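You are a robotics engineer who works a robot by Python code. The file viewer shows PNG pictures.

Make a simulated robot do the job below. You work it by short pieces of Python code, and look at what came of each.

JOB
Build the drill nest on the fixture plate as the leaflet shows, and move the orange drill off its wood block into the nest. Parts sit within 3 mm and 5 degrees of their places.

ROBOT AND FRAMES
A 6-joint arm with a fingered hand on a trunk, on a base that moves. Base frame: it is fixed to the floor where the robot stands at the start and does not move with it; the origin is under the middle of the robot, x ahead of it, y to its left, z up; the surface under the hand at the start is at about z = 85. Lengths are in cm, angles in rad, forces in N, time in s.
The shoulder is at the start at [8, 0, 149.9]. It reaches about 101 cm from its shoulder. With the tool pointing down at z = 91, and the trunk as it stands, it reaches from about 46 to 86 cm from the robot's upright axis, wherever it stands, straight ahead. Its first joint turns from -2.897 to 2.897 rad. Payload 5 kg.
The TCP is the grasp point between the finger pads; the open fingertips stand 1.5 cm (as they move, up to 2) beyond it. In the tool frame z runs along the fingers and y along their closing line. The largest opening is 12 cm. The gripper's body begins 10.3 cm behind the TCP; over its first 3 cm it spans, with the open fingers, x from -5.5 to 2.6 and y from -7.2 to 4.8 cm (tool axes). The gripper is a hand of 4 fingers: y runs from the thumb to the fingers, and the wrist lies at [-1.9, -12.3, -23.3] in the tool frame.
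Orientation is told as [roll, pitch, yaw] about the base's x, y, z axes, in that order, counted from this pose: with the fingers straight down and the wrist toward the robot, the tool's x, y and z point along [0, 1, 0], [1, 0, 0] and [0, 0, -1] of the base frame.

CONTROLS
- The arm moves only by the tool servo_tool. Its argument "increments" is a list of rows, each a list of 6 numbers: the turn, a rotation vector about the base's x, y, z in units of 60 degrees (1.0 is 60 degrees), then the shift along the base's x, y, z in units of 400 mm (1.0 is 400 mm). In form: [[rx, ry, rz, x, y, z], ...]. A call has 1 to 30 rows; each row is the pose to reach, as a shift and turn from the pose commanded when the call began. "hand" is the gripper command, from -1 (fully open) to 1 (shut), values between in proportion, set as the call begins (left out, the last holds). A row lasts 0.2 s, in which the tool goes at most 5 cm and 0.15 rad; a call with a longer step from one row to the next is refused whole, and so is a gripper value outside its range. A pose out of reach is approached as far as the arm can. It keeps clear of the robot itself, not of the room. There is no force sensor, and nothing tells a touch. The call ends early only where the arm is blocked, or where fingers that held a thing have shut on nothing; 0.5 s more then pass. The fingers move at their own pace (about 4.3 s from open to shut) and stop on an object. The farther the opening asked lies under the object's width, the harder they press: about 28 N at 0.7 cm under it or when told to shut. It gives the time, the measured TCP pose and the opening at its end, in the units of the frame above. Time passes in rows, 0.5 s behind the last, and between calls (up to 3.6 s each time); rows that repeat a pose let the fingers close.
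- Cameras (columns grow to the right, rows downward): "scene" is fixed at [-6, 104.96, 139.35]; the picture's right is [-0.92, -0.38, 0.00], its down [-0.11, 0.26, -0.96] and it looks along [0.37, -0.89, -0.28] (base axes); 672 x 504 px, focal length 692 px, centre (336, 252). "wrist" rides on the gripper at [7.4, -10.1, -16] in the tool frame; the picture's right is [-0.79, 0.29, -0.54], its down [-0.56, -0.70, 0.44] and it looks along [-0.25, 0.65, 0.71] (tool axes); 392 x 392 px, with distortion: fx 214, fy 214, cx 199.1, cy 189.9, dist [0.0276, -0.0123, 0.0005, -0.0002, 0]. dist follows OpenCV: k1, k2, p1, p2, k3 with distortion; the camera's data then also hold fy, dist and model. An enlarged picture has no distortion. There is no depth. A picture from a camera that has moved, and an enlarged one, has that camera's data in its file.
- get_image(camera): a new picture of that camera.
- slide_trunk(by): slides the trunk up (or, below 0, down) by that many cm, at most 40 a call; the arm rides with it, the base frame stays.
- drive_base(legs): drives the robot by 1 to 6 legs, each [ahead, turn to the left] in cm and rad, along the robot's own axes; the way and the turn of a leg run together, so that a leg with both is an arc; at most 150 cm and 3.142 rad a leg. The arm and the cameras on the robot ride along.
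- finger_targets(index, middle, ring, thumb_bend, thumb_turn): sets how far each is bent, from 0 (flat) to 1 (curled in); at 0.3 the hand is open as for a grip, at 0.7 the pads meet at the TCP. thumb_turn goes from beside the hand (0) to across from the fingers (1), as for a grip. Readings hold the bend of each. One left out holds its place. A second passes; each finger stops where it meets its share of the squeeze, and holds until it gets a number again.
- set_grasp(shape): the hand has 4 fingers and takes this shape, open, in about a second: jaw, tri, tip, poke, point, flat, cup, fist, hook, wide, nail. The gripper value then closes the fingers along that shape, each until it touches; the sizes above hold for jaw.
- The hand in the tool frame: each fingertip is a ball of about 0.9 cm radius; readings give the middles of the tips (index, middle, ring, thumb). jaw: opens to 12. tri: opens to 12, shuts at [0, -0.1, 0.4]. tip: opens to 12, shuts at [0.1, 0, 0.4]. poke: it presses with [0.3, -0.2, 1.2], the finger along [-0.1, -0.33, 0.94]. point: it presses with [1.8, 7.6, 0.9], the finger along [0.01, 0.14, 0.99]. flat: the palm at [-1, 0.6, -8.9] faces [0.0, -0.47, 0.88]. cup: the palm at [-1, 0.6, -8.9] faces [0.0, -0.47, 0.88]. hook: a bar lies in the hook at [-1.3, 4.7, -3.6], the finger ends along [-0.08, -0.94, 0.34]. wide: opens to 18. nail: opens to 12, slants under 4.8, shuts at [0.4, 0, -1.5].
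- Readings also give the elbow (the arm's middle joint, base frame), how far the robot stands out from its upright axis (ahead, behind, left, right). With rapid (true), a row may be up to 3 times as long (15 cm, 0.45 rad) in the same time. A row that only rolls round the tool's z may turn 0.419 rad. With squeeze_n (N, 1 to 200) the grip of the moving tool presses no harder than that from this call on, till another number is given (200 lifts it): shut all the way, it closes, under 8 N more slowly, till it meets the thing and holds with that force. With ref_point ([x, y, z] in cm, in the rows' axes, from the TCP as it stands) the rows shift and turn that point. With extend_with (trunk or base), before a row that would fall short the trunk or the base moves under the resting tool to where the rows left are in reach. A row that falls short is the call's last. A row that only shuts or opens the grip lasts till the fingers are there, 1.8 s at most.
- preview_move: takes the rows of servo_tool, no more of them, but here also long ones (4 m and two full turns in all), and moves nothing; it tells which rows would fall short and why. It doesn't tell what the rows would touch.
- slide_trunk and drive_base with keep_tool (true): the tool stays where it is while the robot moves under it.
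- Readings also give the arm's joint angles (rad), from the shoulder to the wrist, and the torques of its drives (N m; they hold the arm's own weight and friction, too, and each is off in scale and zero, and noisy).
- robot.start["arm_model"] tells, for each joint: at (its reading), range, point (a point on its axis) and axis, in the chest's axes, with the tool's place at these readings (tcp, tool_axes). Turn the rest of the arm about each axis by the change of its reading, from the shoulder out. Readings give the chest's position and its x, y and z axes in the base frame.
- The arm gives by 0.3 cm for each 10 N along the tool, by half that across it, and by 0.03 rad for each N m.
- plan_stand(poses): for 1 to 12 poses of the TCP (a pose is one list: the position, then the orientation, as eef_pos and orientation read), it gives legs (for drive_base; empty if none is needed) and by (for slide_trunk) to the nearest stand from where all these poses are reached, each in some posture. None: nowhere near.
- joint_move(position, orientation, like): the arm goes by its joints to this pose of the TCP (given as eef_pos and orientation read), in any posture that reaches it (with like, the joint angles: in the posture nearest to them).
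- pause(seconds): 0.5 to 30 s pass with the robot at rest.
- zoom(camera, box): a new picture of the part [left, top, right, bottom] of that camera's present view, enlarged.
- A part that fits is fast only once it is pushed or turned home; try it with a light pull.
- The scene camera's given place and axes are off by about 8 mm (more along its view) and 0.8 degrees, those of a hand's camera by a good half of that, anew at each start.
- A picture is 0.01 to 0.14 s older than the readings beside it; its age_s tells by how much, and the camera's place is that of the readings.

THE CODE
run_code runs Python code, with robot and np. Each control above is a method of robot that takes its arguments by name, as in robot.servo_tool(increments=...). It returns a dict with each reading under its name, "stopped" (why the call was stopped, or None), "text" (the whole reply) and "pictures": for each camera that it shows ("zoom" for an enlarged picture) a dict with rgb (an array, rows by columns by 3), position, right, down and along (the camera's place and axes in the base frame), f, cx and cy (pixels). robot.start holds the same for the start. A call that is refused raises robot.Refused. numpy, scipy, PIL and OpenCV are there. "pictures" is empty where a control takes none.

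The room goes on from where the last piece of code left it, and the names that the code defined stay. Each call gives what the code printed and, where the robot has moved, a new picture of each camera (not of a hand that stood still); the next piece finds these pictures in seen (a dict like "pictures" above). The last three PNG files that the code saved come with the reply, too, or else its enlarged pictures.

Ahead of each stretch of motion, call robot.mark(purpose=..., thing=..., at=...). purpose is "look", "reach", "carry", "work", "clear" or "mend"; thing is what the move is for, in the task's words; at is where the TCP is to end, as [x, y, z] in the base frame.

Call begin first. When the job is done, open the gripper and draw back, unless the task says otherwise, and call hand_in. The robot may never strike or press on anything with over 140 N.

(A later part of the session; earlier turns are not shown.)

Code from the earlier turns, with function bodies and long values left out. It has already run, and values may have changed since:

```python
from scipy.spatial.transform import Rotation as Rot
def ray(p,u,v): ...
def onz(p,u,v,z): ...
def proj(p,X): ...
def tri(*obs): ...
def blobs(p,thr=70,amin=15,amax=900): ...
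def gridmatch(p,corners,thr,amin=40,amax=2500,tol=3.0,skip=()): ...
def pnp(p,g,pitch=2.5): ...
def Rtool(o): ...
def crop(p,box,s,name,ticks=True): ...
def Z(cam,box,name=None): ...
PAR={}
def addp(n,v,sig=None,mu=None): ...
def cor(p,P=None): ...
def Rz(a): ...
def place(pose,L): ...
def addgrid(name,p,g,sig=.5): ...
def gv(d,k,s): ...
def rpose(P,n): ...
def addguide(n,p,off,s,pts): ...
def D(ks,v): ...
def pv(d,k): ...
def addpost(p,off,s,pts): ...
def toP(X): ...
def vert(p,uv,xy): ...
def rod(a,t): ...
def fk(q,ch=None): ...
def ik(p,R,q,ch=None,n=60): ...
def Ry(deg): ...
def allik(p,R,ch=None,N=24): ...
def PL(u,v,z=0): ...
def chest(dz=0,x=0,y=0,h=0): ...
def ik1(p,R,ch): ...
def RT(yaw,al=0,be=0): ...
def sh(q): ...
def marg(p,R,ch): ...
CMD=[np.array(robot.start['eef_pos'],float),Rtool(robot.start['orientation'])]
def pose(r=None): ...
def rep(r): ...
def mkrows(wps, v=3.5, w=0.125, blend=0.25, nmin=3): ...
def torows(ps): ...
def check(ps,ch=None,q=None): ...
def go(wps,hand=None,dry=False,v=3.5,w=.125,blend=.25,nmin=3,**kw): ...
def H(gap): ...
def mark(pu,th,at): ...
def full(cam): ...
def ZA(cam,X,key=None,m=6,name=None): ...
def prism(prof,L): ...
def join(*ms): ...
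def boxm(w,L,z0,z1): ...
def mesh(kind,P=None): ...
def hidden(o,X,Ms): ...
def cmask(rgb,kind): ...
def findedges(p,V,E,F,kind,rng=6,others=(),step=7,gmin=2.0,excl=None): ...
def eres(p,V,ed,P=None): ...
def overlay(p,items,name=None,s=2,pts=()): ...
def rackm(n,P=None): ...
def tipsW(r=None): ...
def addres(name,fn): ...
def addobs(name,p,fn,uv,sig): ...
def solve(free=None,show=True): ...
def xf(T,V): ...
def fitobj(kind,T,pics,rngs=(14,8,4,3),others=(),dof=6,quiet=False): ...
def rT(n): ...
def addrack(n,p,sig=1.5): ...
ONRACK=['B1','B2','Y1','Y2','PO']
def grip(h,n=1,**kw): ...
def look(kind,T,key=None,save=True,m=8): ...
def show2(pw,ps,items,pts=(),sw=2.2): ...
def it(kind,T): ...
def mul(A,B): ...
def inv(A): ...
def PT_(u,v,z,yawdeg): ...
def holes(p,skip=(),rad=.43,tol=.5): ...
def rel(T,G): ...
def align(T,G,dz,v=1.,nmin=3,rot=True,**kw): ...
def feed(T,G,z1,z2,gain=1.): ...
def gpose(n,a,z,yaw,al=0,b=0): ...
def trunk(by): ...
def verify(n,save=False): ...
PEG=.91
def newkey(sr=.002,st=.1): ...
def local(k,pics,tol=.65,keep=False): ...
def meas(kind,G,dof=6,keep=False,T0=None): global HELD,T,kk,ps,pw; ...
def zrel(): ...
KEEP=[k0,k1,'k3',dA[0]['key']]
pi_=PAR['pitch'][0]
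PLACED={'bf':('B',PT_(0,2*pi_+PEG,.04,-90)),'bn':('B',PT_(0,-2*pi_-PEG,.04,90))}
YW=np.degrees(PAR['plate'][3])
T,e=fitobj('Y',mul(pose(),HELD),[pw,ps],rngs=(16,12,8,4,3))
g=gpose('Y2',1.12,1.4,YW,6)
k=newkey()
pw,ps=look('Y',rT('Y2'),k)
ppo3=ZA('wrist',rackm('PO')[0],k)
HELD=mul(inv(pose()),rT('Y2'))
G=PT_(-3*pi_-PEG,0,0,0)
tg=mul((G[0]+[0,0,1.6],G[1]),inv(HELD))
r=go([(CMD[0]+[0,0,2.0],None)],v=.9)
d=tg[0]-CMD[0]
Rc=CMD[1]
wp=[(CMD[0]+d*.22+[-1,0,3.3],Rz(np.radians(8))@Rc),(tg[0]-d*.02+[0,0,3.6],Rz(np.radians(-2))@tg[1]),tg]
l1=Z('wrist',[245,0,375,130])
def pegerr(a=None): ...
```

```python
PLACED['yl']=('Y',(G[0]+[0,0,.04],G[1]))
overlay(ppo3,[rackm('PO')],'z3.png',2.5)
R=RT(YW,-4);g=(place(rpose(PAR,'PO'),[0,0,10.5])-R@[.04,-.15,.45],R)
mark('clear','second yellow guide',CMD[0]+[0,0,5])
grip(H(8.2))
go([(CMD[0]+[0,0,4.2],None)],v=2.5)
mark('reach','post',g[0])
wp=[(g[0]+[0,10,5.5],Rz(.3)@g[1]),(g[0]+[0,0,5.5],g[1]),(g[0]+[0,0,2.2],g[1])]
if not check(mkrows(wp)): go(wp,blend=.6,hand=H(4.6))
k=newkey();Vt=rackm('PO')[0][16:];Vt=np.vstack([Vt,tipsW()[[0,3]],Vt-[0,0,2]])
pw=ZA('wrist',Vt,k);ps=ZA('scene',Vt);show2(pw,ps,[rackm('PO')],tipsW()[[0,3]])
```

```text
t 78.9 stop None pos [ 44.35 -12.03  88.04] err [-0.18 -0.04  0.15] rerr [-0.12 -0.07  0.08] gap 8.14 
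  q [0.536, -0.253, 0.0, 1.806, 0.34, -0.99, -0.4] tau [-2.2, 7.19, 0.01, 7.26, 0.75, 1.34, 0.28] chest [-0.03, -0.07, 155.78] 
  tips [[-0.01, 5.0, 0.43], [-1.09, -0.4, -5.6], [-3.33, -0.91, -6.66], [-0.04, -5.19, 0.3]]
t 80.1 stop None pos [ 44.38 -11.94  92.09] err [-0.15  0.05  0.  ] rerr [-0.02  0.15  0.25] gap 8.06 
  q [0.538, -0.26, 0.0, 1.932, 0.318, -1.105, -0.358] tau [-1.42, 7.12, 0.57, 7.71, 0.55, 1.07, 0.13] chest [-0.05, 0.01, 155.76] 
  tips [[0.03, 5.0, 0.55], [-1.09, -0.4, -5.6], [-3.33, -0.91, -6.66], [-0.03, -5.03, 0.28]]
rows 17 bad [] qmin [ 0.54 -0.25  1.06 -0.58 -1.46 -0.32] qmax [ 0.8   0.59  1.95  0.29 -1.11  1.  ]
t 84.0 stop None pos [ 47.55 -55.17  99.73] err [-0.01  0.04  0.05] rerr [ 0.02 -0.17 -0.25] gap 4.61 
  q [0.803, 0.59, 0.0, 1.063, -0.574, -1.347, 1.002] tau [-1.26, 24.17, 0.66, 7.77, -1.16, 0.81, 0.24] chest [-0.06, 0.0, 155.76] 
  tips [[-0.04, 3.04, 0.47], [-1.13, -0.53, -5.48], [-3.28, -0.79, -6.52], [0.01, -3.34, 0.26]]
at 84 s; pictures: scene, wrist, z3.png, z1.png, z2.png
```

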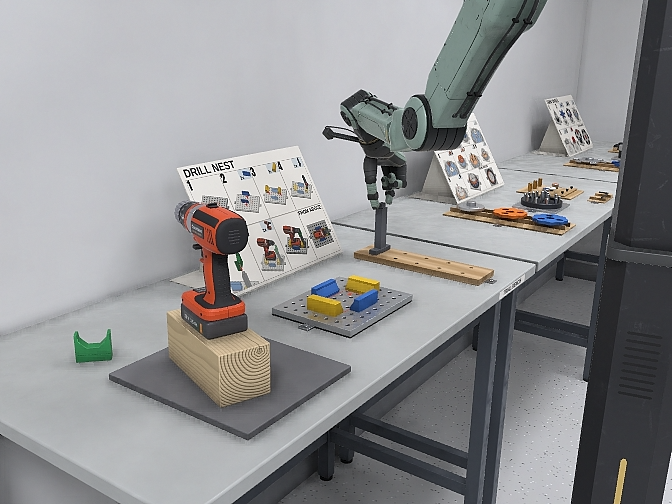

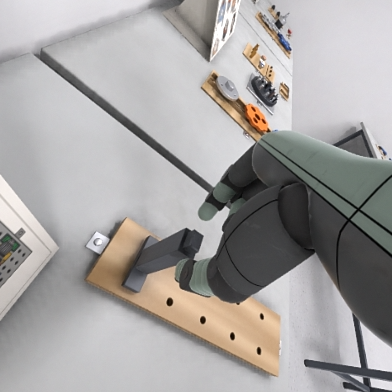

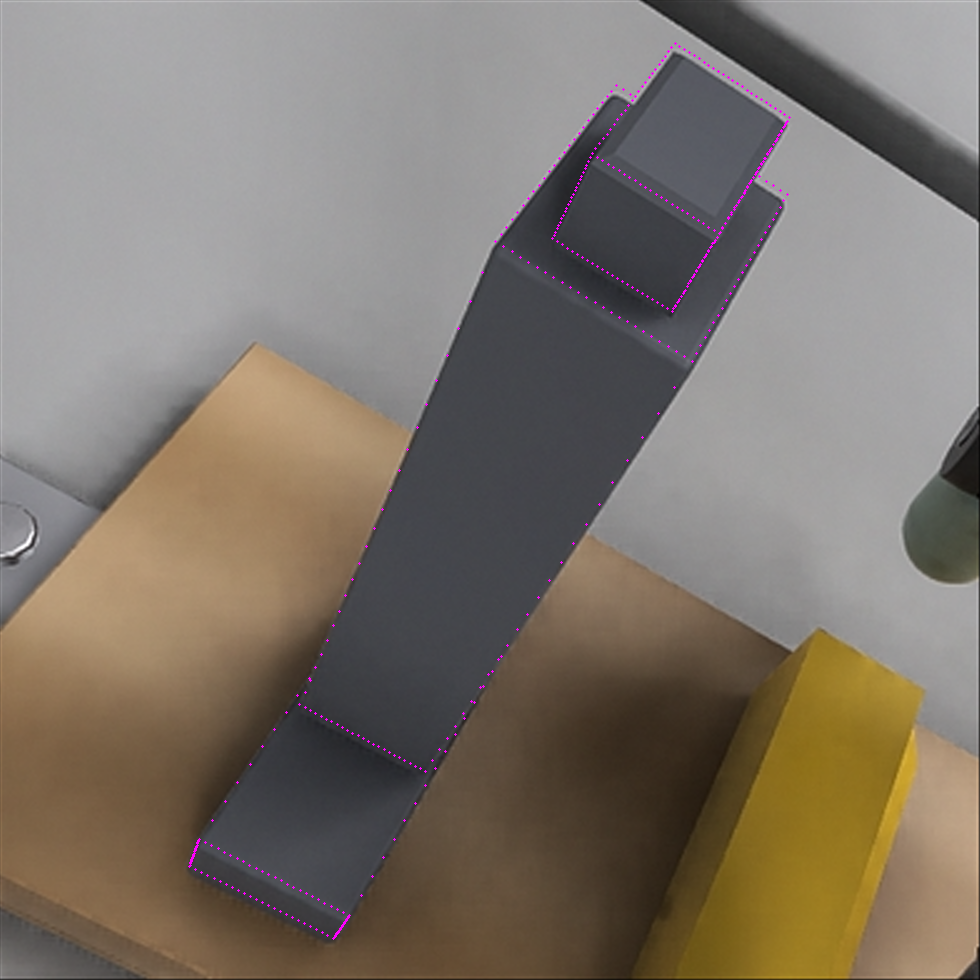

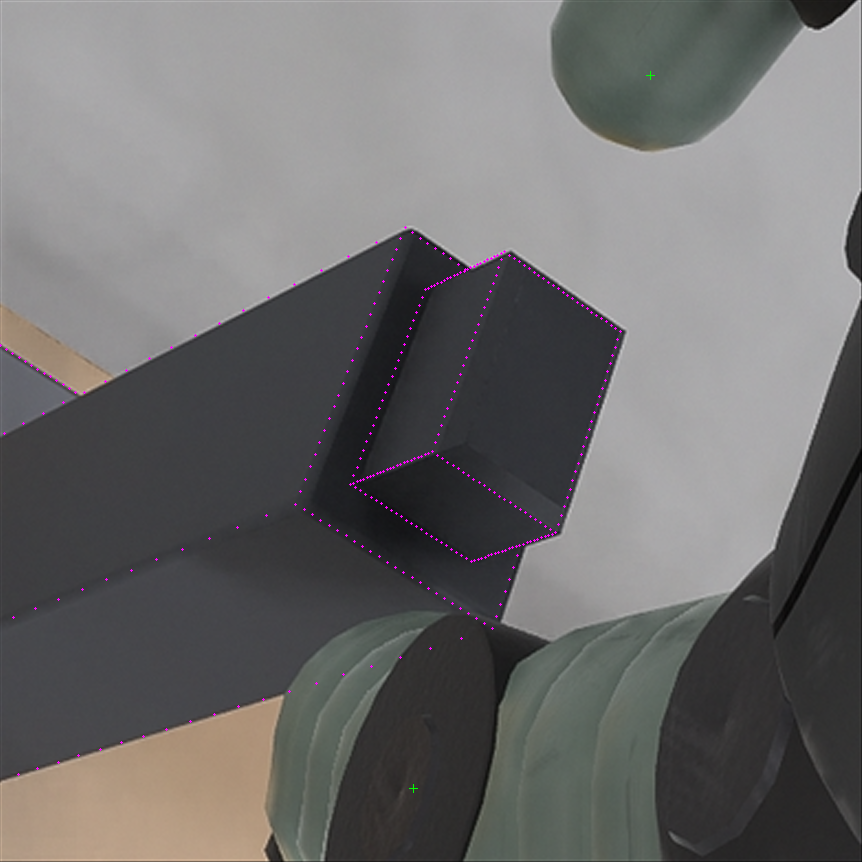

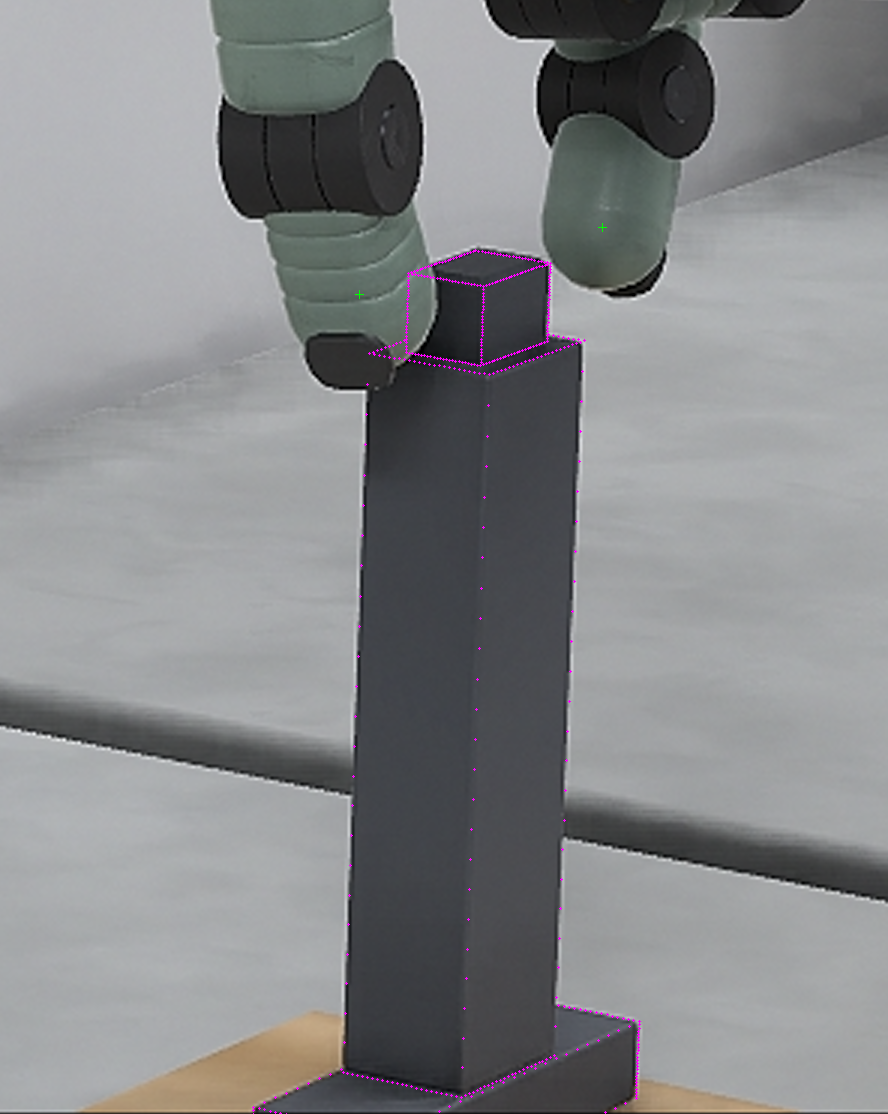

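```python
addrack('PO',pw,2.5);p=ZA('wrist',rackm('PO')[0],k);addrack('PO',p);KEEP.append(k)
go([(g[0]+[.02,0,0],g[1])],v=1.2)
r=grip(1,squeeze_n=9)
k=newkey();pw,ps=look('P',rT('PO'),k)
T,e=fitobj('P',rT('PO'),[pw,ps],rngs=(8,4,3));print(rel(T,rT('PO')))
show2(pw,ps,[it('P',T)],tipsW()[[0,3]])
```

```text
fit P [(137, 0.55)]
fit P [(202, 0.37)]
t 85.2 stop None pos [ 47.59 -55.2   97.36] err [ 0.01  0.01 -0.12] rerr [-0.09 -0.15 -0.14] gap 4.61 
  q [0.801, 0.595, 0.0, 0.986, -0.585, -1.286, 1.044] tau [-0.86, 24.95, 0.2, 6.97, -1.22, 0.92, 0.11] chest [-0.06, 0.0, 155.76] 
  tips [[-0.04, 3.04, 0.47], [-1.13, -0.53, -5.48], [-3.28, -0.79, -6.52], [0.01, -3.34, 0.26]]
t 87.1 stop None pos [ 47.59 -55.23  97.35] err [ 0.01 -0.02 -0.13] rerr [-0.09 -0.15 -0.14] gap 2.28 
  q [0.801, 0.595, 0.0, 0.986, -0.586, -1.286, 1.044] tau [-1.2, 24.22, 0.07, 6.99, -1.02, 0.75, 0.23] chest [-0.05, -0.01, 155.76] 
  tips [[0.13, 1.8, 0.41], [-1.05, -0.43, -6.35], [-3.25, -0.75, -7.19], [0.02, -2.23, 0.29]]
fit P [(171, 0.36), (134, 0.72)]
('d', [0.039, 0.099, 0.028], 'rot', array([-0.19, -0.12,  1.57]))
at 87 s; pictures: scene, wrist, z1.png, z2.png
```

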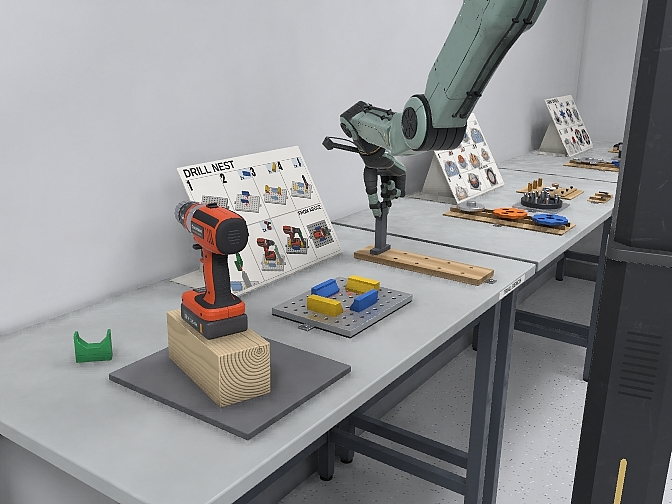

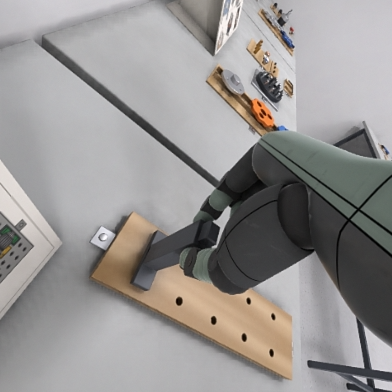

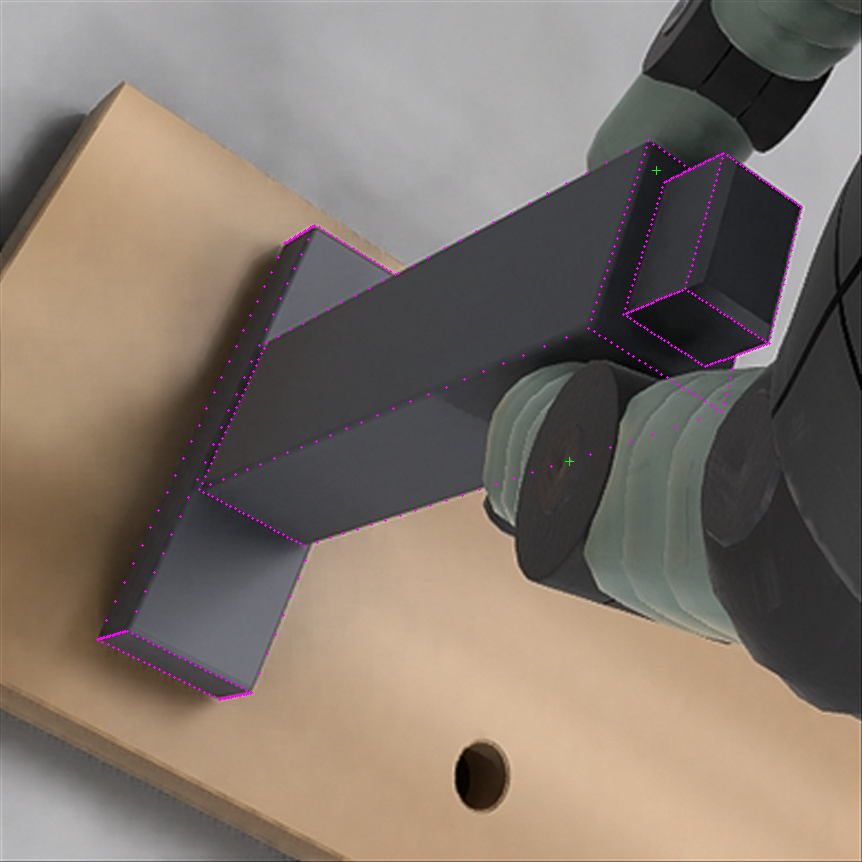

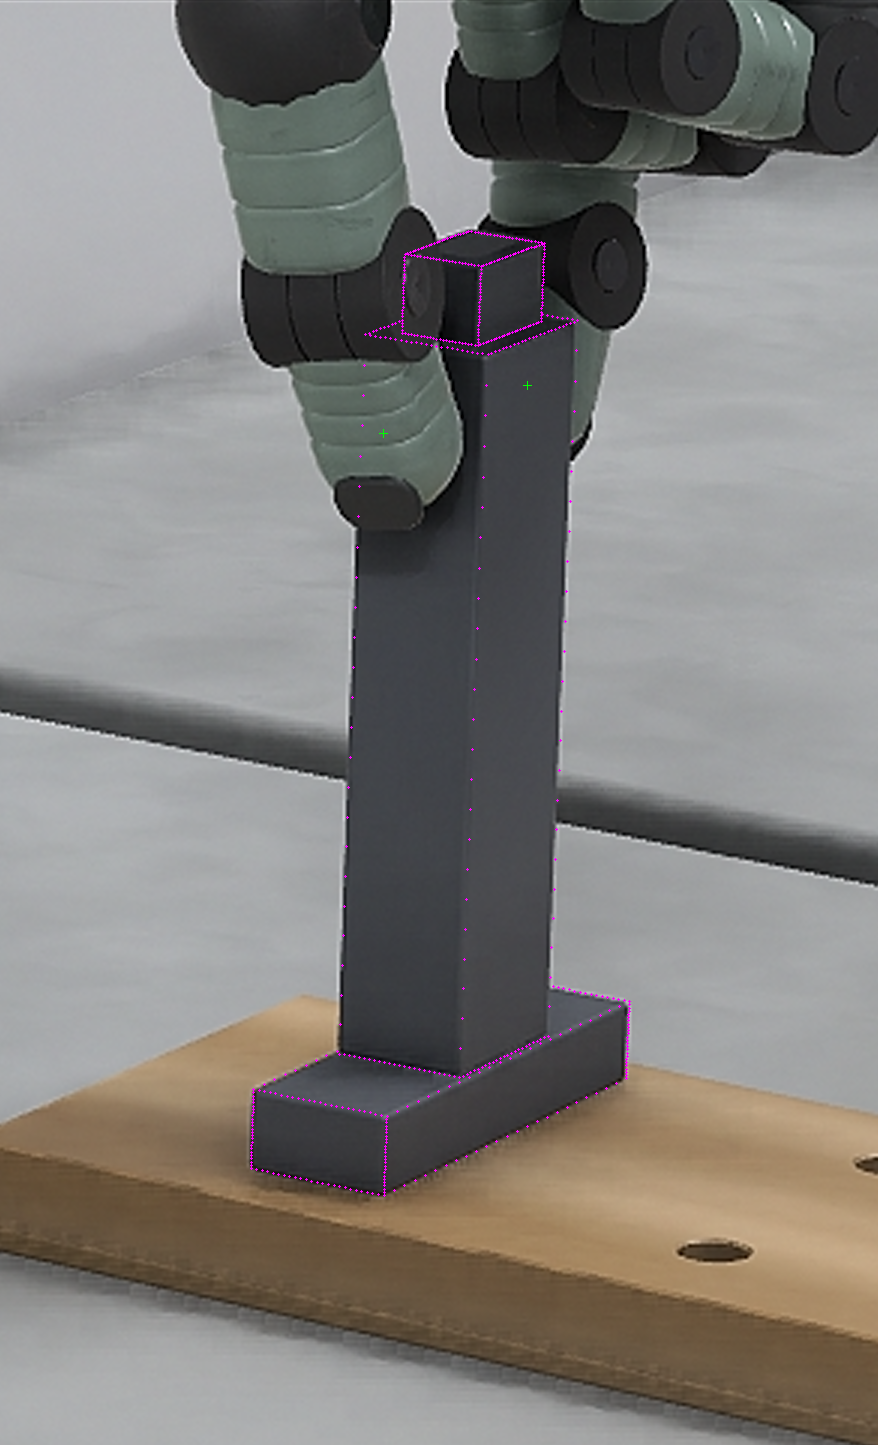

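```python
HELD=mul(inv(pose()),T);ONRACK.remove('PO')
G=PT_(4*pi_,0,0,0)
tg=mul((G[0]+G[1]@[.7,0,2.2],G[1]),inv(HELD));print(tg[0])
mark('carry','post',mul(G,inv(HELD))[0])
r=go([(CMD[0]+[0,0,2.2],None)],v=.7)
d=tg[0]-CMD[0];Rc=CMD[1]
wp=[(CMD[0]+d*.12+[0,0,1.3],Rz(np.radians(6))@Rc),(tg[0]-d*.12+[0,0,1.3],Rz(np.radians(-3))@tg[1]),tg]
if r['finger_gap']>1.8 and not check(mkrows(wp)): go(wp,blend=.8,v=2.6,w=.11)
meas('P',G,keep=True);KEEP.append(kk)
```

```text
[ 40.77 -29.67  99.48]
t 88.6 stop None pos [ 47.61 -55.3   99.69] err [ 0.03 -0.09  0.01] rerr [-0.09 -0.15 -0.14] gap 2.27 
  q [0.803, 0.592, 0.0, 1.059, -0.576, -1.344, 1.004] tau [-0.21, 25.25, 0.75, 7.15, -1.17, 0.74, 0.31] chest [-0.04, -0.02, 155.76] 
  tips [[0.13, 1.8, 0.41], [-1.12, -0.19, -6.87], [-3.34, -0.55, -7.85], [0.02, -2.23, 0.29]]
rows 16 bad [] qmin [ 0.79 -0.07  1.13 -0.56 -1.39 -0.67] qmax [ 0.94  0.56  1.99  0.35 -1.28  0.96]
t 92.6 stop None pos [ 40.6  -29.64  99.47] err [-0.17  0.03 -0.01] rerr [-0.04 -0.15 -0.25] gap 2.29 
  q [0.922, -0.08, 0.0, 1.993, 0.356, -1.36, -0.674] tau [-1.09, 11.77, 0.72, 8.22, 0.55, 1.16, 0.19] chest [-0.06, 0.02, 155.76] 
  tips [[0.13, 1.8, 0.41], [-1.12, -0.19, -6.87], [-3.34, -0.55, -7.85], [0.08, -2.18, 0.36]]
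holes 2 mean [-0.017, 0.089, 0.785, 0.82] sd [0.001, 0.0, 0.002, 0.002]
holes 14 mean [-0.021, 0.084, 0.804, 0.832] sd [0.004, 0.006, 0.016, 0.012]
holes 3 mean [0.003, -0.001, 0.789, 0.82] sd [0.003, 0.003, 0.006, 0.007]
holes 15 mean [-0.001, 0.0, 0.801, 0.833] sd [0.004, 0.003, 0.016, 0.013]
fit P [(174, 0.39), (143, 0.91)]
('d', [0.481, -0.145, 2.131], 'rot', array([-0.4 ,  0.95, -1.23])) key [-0.07 -0.   -0.02]
pegs [[0.411, -0.151, 1.149], [0.518, -0.153, 1.114]]
at 93 s; pictures: scene, wrist, z1.png, z2.png
```

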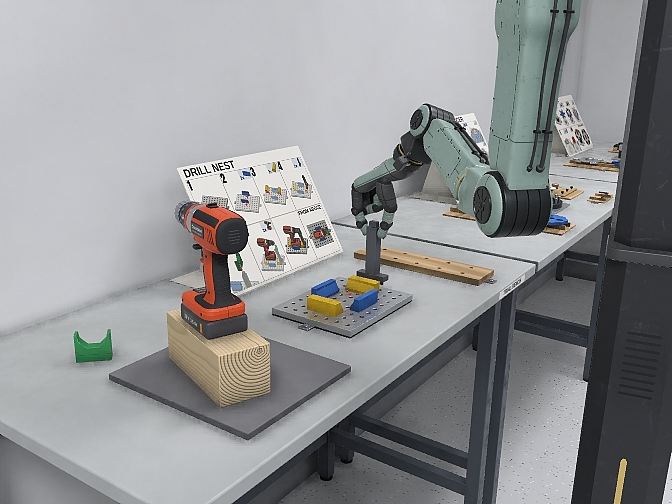

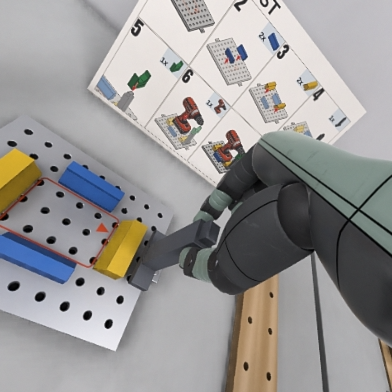

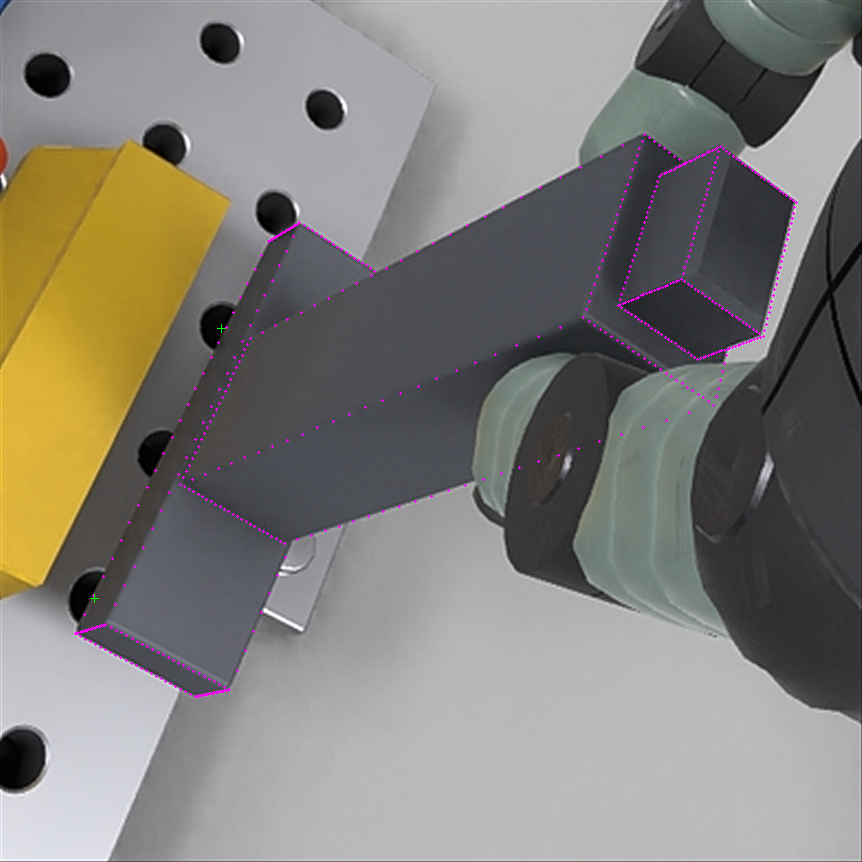

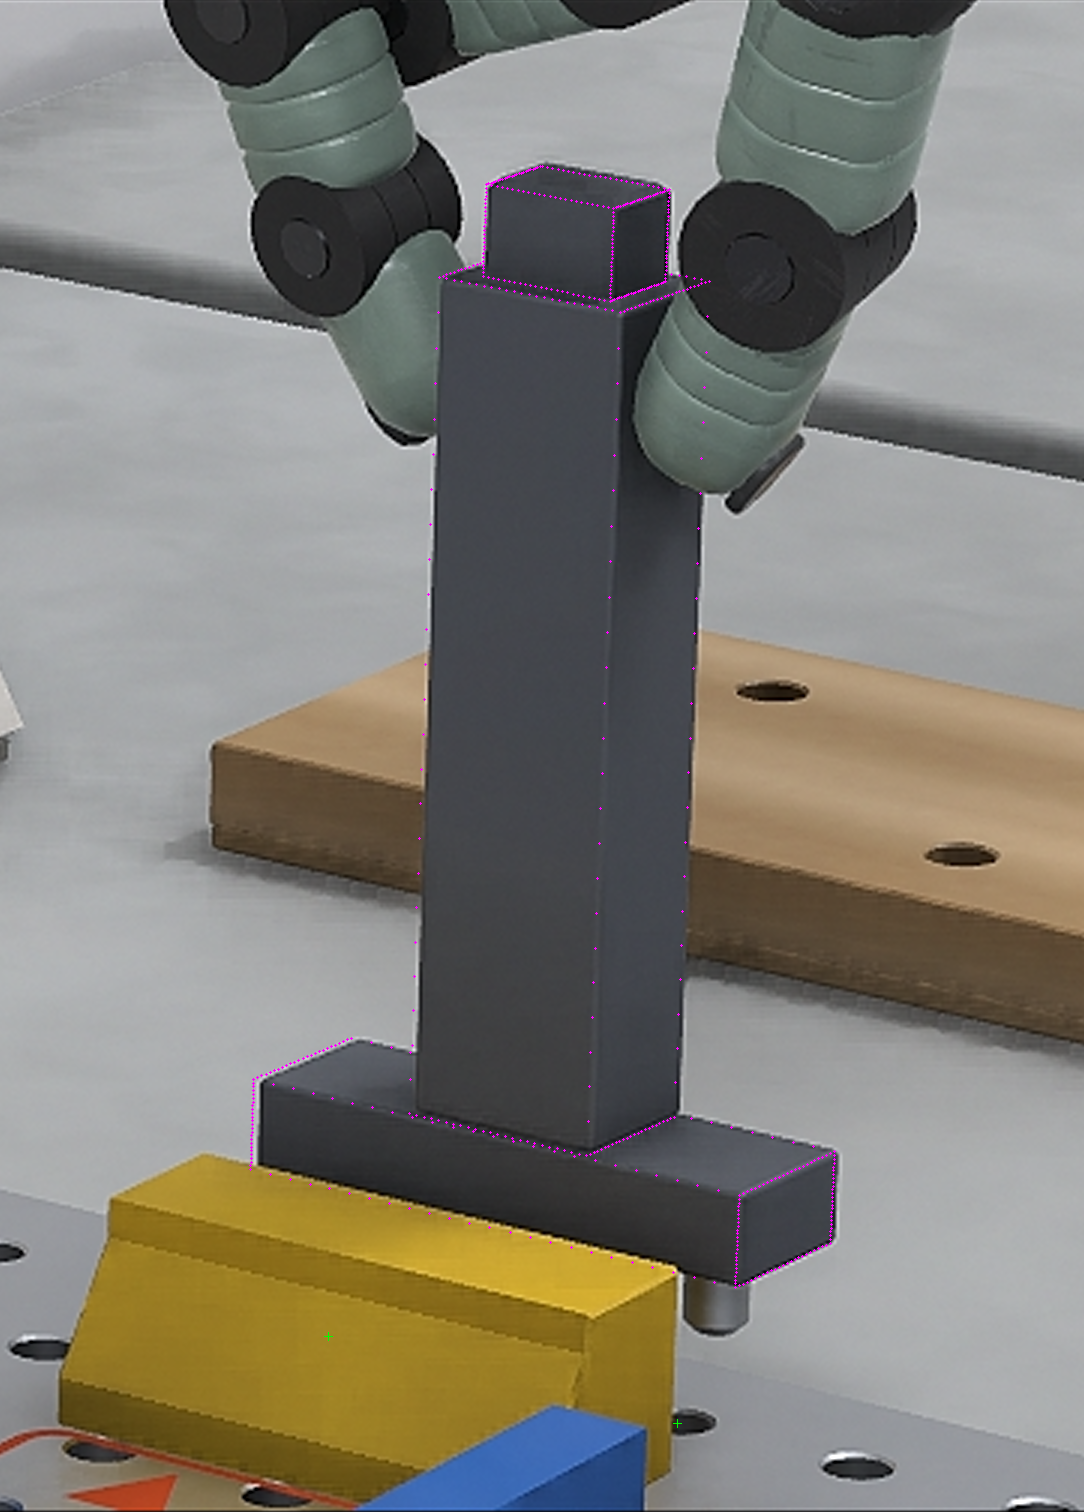

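```python
def addfree(kind,T,pics,name,sig=1.2):
    oth=[(it(*PLACED[m])[0],it(*PLACED[m])[2]) for m in PLACED]
    T_,eds=fitobj(kind,T,pics,rngs=(4,4),others=oth);addp(name,np.zeros(6),[.1]*3+[1]*3)
    mk=lambda P:(T_[0]+P[name][3:],Rot.from_rotvec(P[name][:3]).as_matrix()@T_[1])
    for p,e in zip(pics,eds): addres(name,(lambda p,e:lambda P:eres(p,xf(mk(P),mesh(kind,P)[0]),e,P)/sig)(p,e))
    return mk
mk=addfree('P',T,[pw,ps],'oP1',.8)
solve(['dP','oP1','PO']+KEEP,show=False);print(PAR['dP'].round(3).tolist())
meas('P',G,T0=mk(PAR))
uv=proj(cor(ps),it('P',T)[0])*3;lo=np.maximum(uv.min(0)-250,0).astype(int);print(proj(cor(ps),xf(T,[[0,-2.5,-1]]))*3-lo)
align(T,G,1.2,v=.5)
meas('P',G)
```

```text
fit P [(175, 0.41), (142, 0.93)]
[2.162, 6.972, 1.165, 1.945, 2.56, 11.585, 1.207, 1.803, 12.707]
holes 3 mean [-0.018, 0.09, 0.791, 0.821] sd [0.003, 0.003, 0.011, 0.011]
holes 14 mean [-0.026, 0.079, 0.803, 0.832] sd [0.005, 0.006, 0.017, 0.014]
holes 3 mean [0.006, 0.003, 0.791, 0.821] sd [0.004, 0.004, 0.009, 0.01]
holes 15 mean [-0.002, -0.001, 0.803, 0.831] sd [0.004, 0.004, 0.016, 0.014]
fit P [(177, 0.4), (143, 0.94)]
('d', [0.487, -0.147, 2.129], 'rot', array([-0.44,  0.94, -1.24])) key [-0.07 -0.01 -0.02]
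pegs [[0.416, -0.154, 1.149], [0.524, -0.156, 1.109]]
[[ 709.7  1308.67]]
t 94.0 stop None pos [ 40.95 -29.17  98.47] err [-0.02 -0.14 -0.09] rerr [-0.08  0.1  -0.01] gap 2.29 
  q [0.906, -0.094, 0.0, 1.979, 0.353, -1.323, -0.703] tau [-0.87, 10.56, 0.07, 7.46, 0.87, 1.31, 0.25] chest [-0.05, 0.02, 155.76] 
  tips [[0.13, 1.8, 0.41], [-1.12, -0.19, -6.87], [-3.34, -0.55, -7.85], [0.08, -2.18, 0.36]]
holes 3 mean [0.11, 0.037, 0.787, 0.829] sd [0.006, 0.005, 0.007, 0.008]
holes 18 mean [0.101, 0.042, 0.798, 0.829] sd [0.006, 0.005, 0.018, 0.012]
holes 4 mean [0.008, -0.003, 0.794, 0.836] sd [0.005, 0.005, 0.015, 0.014]
holes 18 mean [-0.002, 0.001, 0.799, 0.829] sd [0.005, 0.003, 0.019, 0.01]
fit P [(173, 0.36), (142, 0.47)]
('d', [0.175, -0.045, 1.225], 'rot', array([-0.36, -0.49,  0.03])) key [-0.02  0.11 -0.  ]
pegs [[0.184, -0.051, 0.241], [0.182, -0.051, 0.21]]
at 94 s; pictures: scene, wrist, z1.png, z2.png
```

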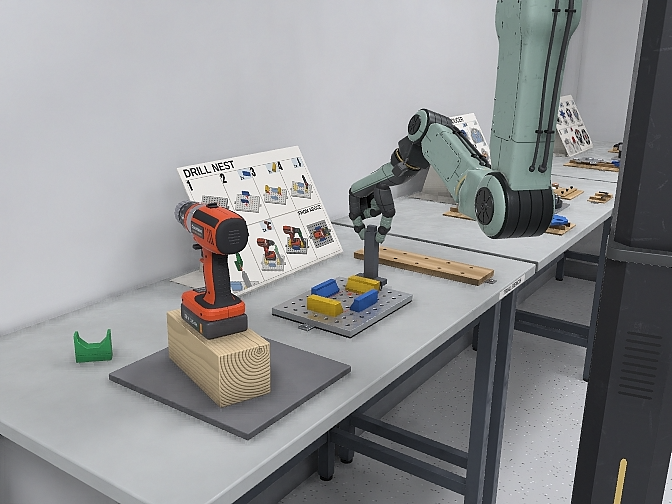

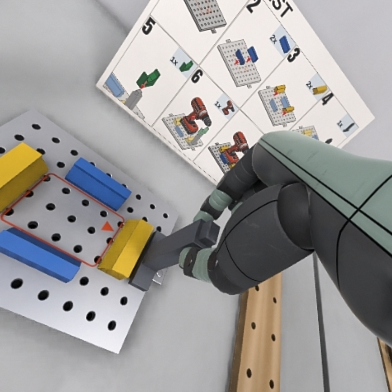

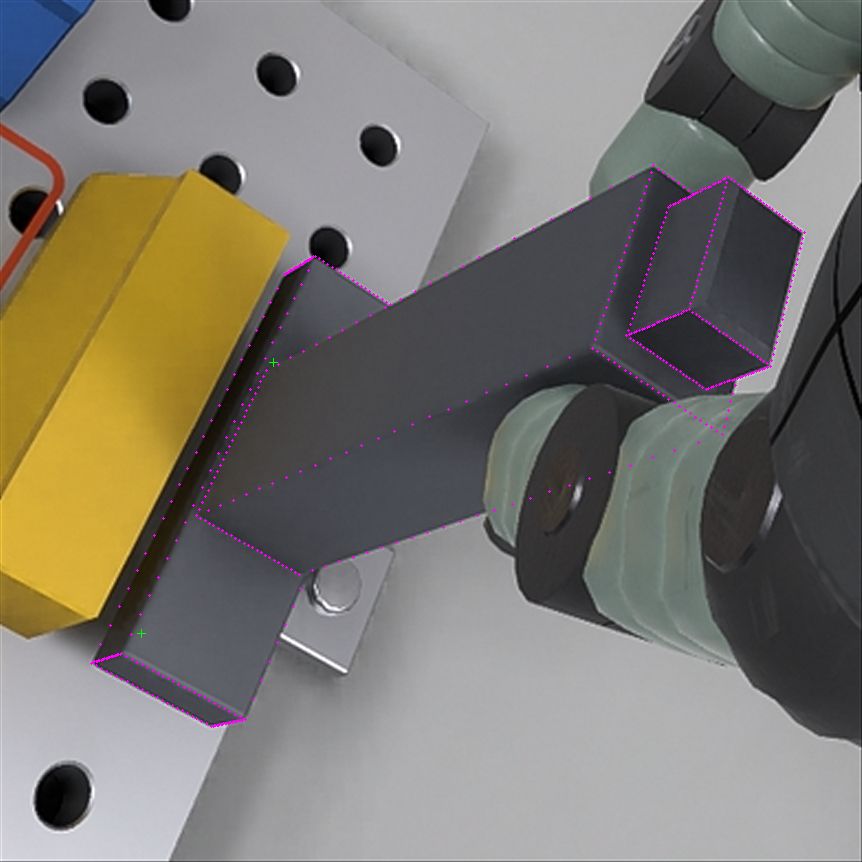

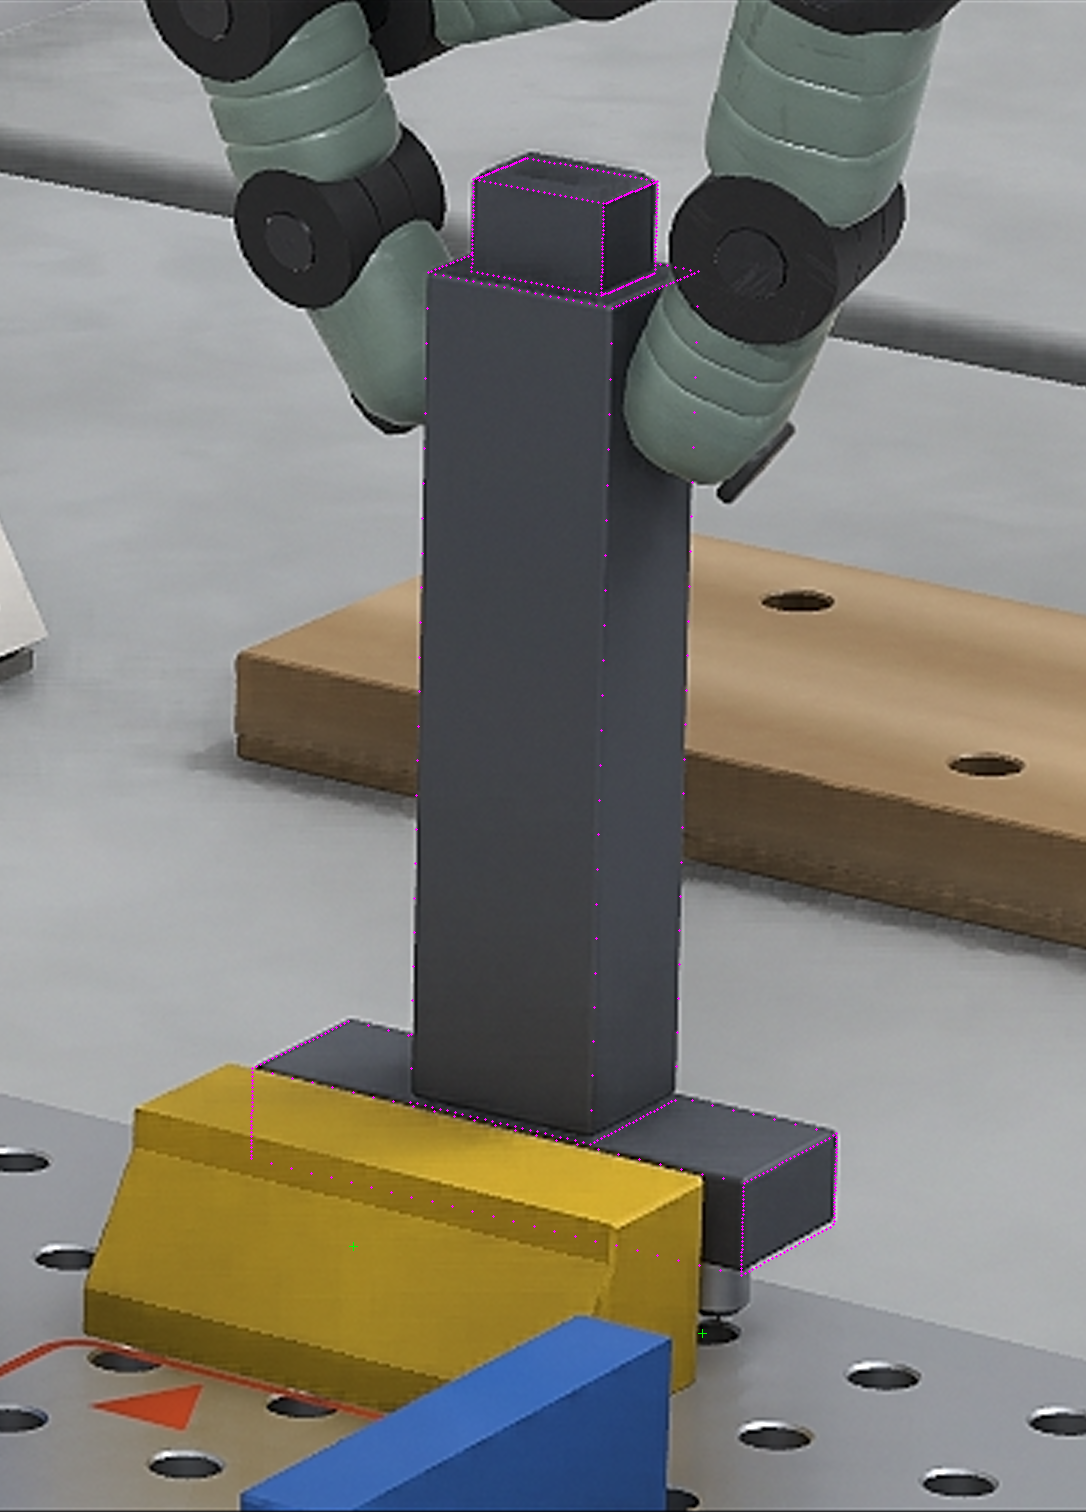

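```python
go([(CMD[0]+G[1]@[-.17,.055,-.14],None)],v=.2)
meas('P',G)
def zrel(a=None): a=PEG if a is None else a;return xf(mul(inv(G),T),[[a,-2.5,0],[a,2.5,0]])[:,2]
if pegerr(0)<.085:
    go([(CMD[0]+[0,0,-(zrel(0).mean()-.8)],None)],v=.2)
    meas('P',G);print(zrel(0))
```

```text
t 94.9 stop None pos [ 41.05 -28.93  98.42] err [-0.01 -0.05  0.  ] rerr [-0.08  0.1  -0.01] gap 2.29 
  q [0.901, -0.096, 0.0, 1.977, 0.351, -1.318, -0.698] tau [-0.98, 11.64, -0.15, 7.26, 0.51, 1.38, 0.16] chest [-0.04, -0.01, 155.76] 
  tips [[0.13, 1.8, 0.41], [-1.12, -0.19, -6.87], [-3.34, -0.55, -7.85], [0.08, -2.18, 0.36]]
holes 4 mean [-0.04, -0.008, 0.797, 0.827] sd [0.004, 0.009, 0.014, 0.012]
holes 16 mean [-0.047, -0.015, 0.8, 0.832] sd [0.006, 0.01, 0.018, 0.013]
holes 4 mean [0.0, 0.001, 0.795, 0.83] sd [0.003, 0.005, 0.015, 0.009]
holes 17 mean [-0.002, 0.003, 0.794, 0.831] sd [0.004, 0.009, 0.029, 0.013]
fit P [(163, 0.34), (112, 0.52)]
('d', [0.021, 0.053, 1.114], 'rot', array([-0.34, -0.42,  0.14])) key [ 0.02 -0.05 -0.05]
pegs [[0.034, 0.047, 0.129], [0.023, 0.047, 0.099]]
t 95.7 stop None pos [ 41.06 -28.93  98.14] err [-0.   -0.05  0.04] rerr [-0.08  0.1  -0.07] gap 2.29 
  q [0.901, -0.098, 0.0, 1.972, 0.351, -1.311, -0.7] tau [-1.21, 10.38, -0.28, 8.24, 0.67, 1.34, 0.16] chest [-0.05, 0.0, 155.76] 
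  tips [[0.13, 1.8, 0.41], [-1.12, -0.19, -6.87], [-3.34, -0.55, -7.85], [0.08, -2.18, 0.36]]
holes 5 mean [0.022, 0.04, 0.791, 0.83] sd [0.005, 0.009, 0.012, 0.013]
holes 17 mean [0.025, 0.05, 0.797, 0.83] sd [0.008, 0.012, 0.018, 0.014]
holes 5 mean [0.002, -0.0, 0.791, 0.835] sd [0.001, 0.003, 0.015, 0.011]
holes 17 mean [-0.002, -0.0, 0.798, 0.832] sd [0.004, 0.005, 0.017, 0.014]
fit P [(149, 0.34), (115, 0.44)]
('d', [-0.001, 0.052, 0.86], 'rot', array([-0.32, -0.66, -0.18])) key [-0.06  0.05  0.04]
pegs [[0.002, 0.047, -0.126], [0.018, 0.046, -0.153]]
[0.87 0.85]
at 96 s; pictures: scene, wrist, z1.png, z2.png
```

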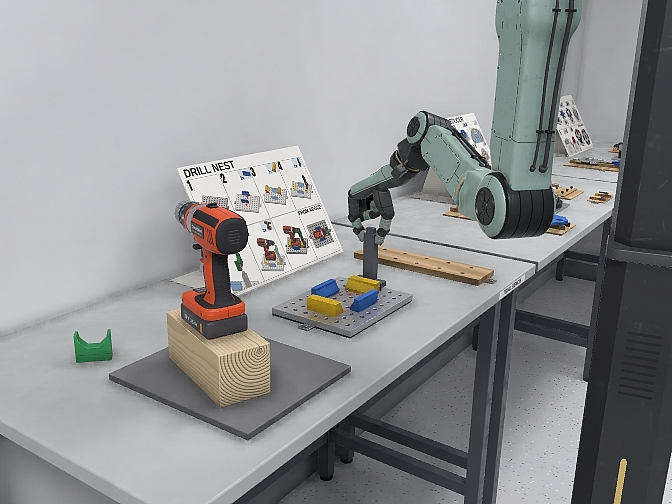

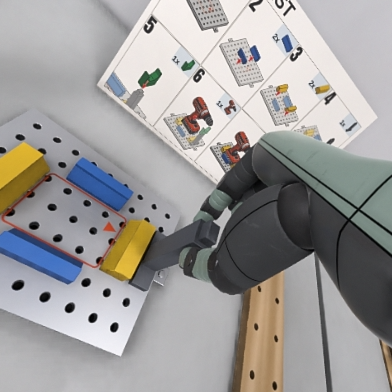

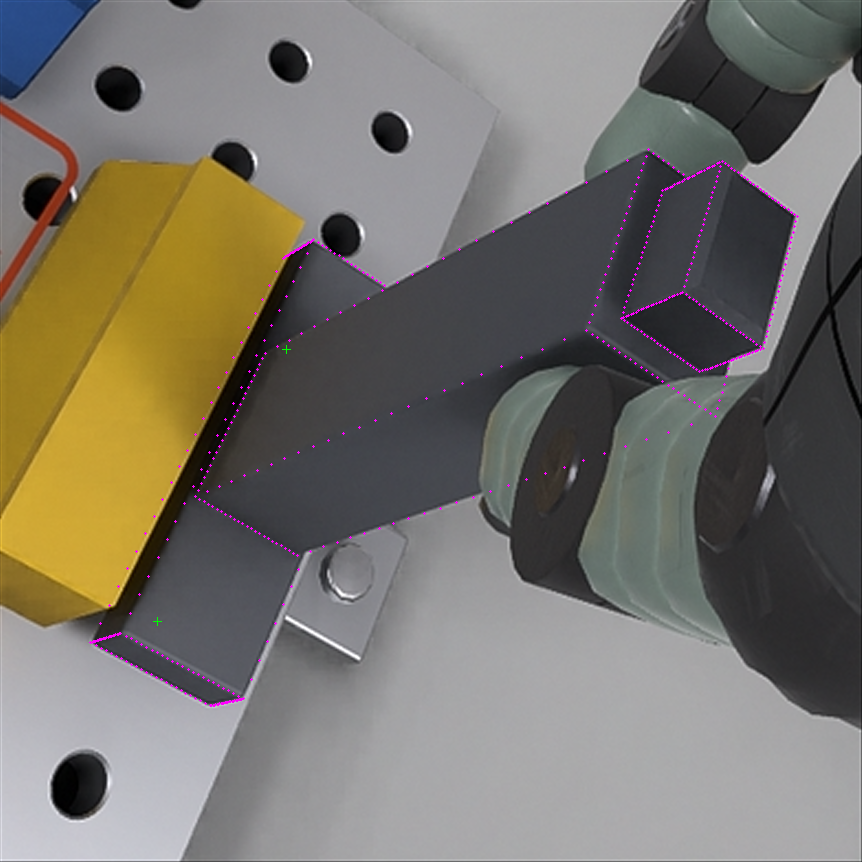

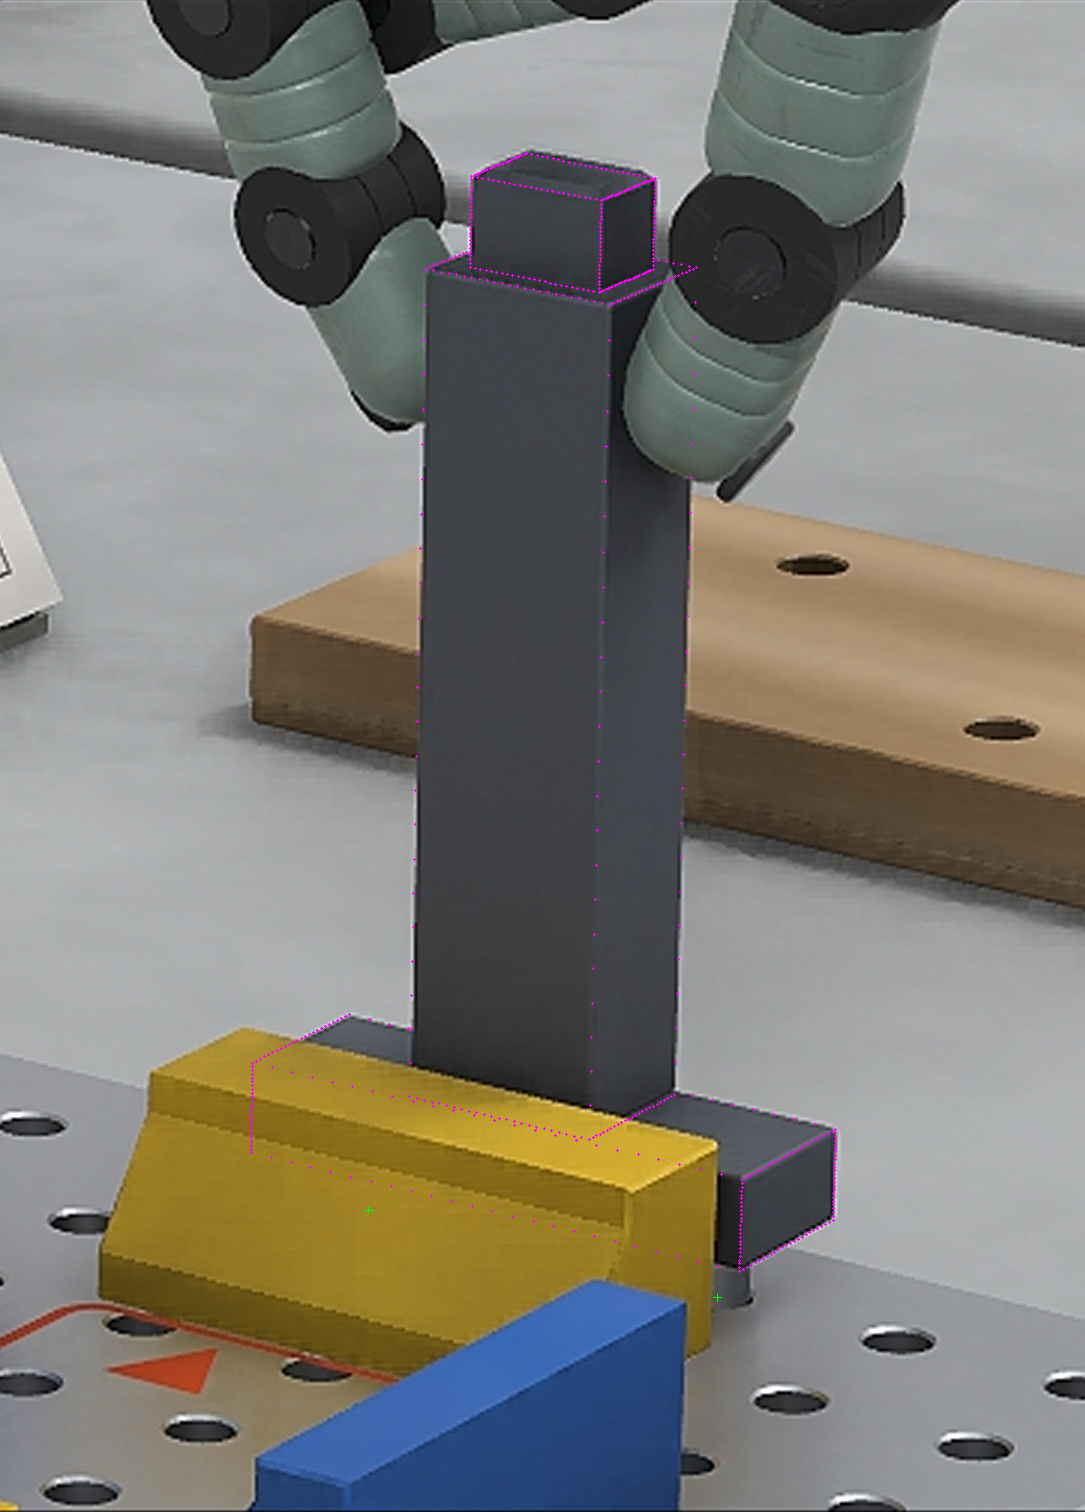

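```python
mark('work','press post home',CMD[0]-[0,0,.85])
go([(CMD[0]+G[1]@[.06,-.05,-1.12],None)],v=.35)
meas('P',G)
```

```text
t 97.2 stop None pos [ 41.12 -29.08  97.24] err [ 0.12 -0.15  0.26] rerr [-0.11 -0.01 -0.12] gap 2.37 
  q [0.901, -0.103, 0.0, 1.948, 0.354, -1.281, -0.712] tau [-0.29, 7.68, 1.22, 5.55, 0.59, 0.58, 0.18] chest [-0.11, 0.01, 155.81] 
  tips [[0.13, 1.8, 0.41], [-1.12, -0.19, -6.87], [-3.34, -0.55, -7.85], [0.08, -2.18, 0.36]]
holes 5 mean [-0.017, -0.006, 0.789, 0.829] sd [0.007, 0.01, 0.009, 0.015]
holes 17 mean [-0.015, 0.004, 0.795, 0.829] sd [0.01, 0.012, 0.019, 0.016]
holes 5 mean [0.004, -0.002, 0.791, 0.831] sd [0.004, 0.003, 0.011, 0.015]
holes 17 mean [-0.003, -0.001, 0.797, 0.828] sd [0.005, 0.004, 0.02, 0.014]
fit P [(148, 0.25), (101, 0.35)]
('d', [0.001, 0.053, 0.019], 'rot', array([-0.09, -0.29, -0.05])) key [-0.03  0.    0.04]
pegs [[0.004, 0.051, -0.977], [0.008, 0.051, -0.985]]
at 97 s; pictures: scene, wrist, z1.png, z2.png
```

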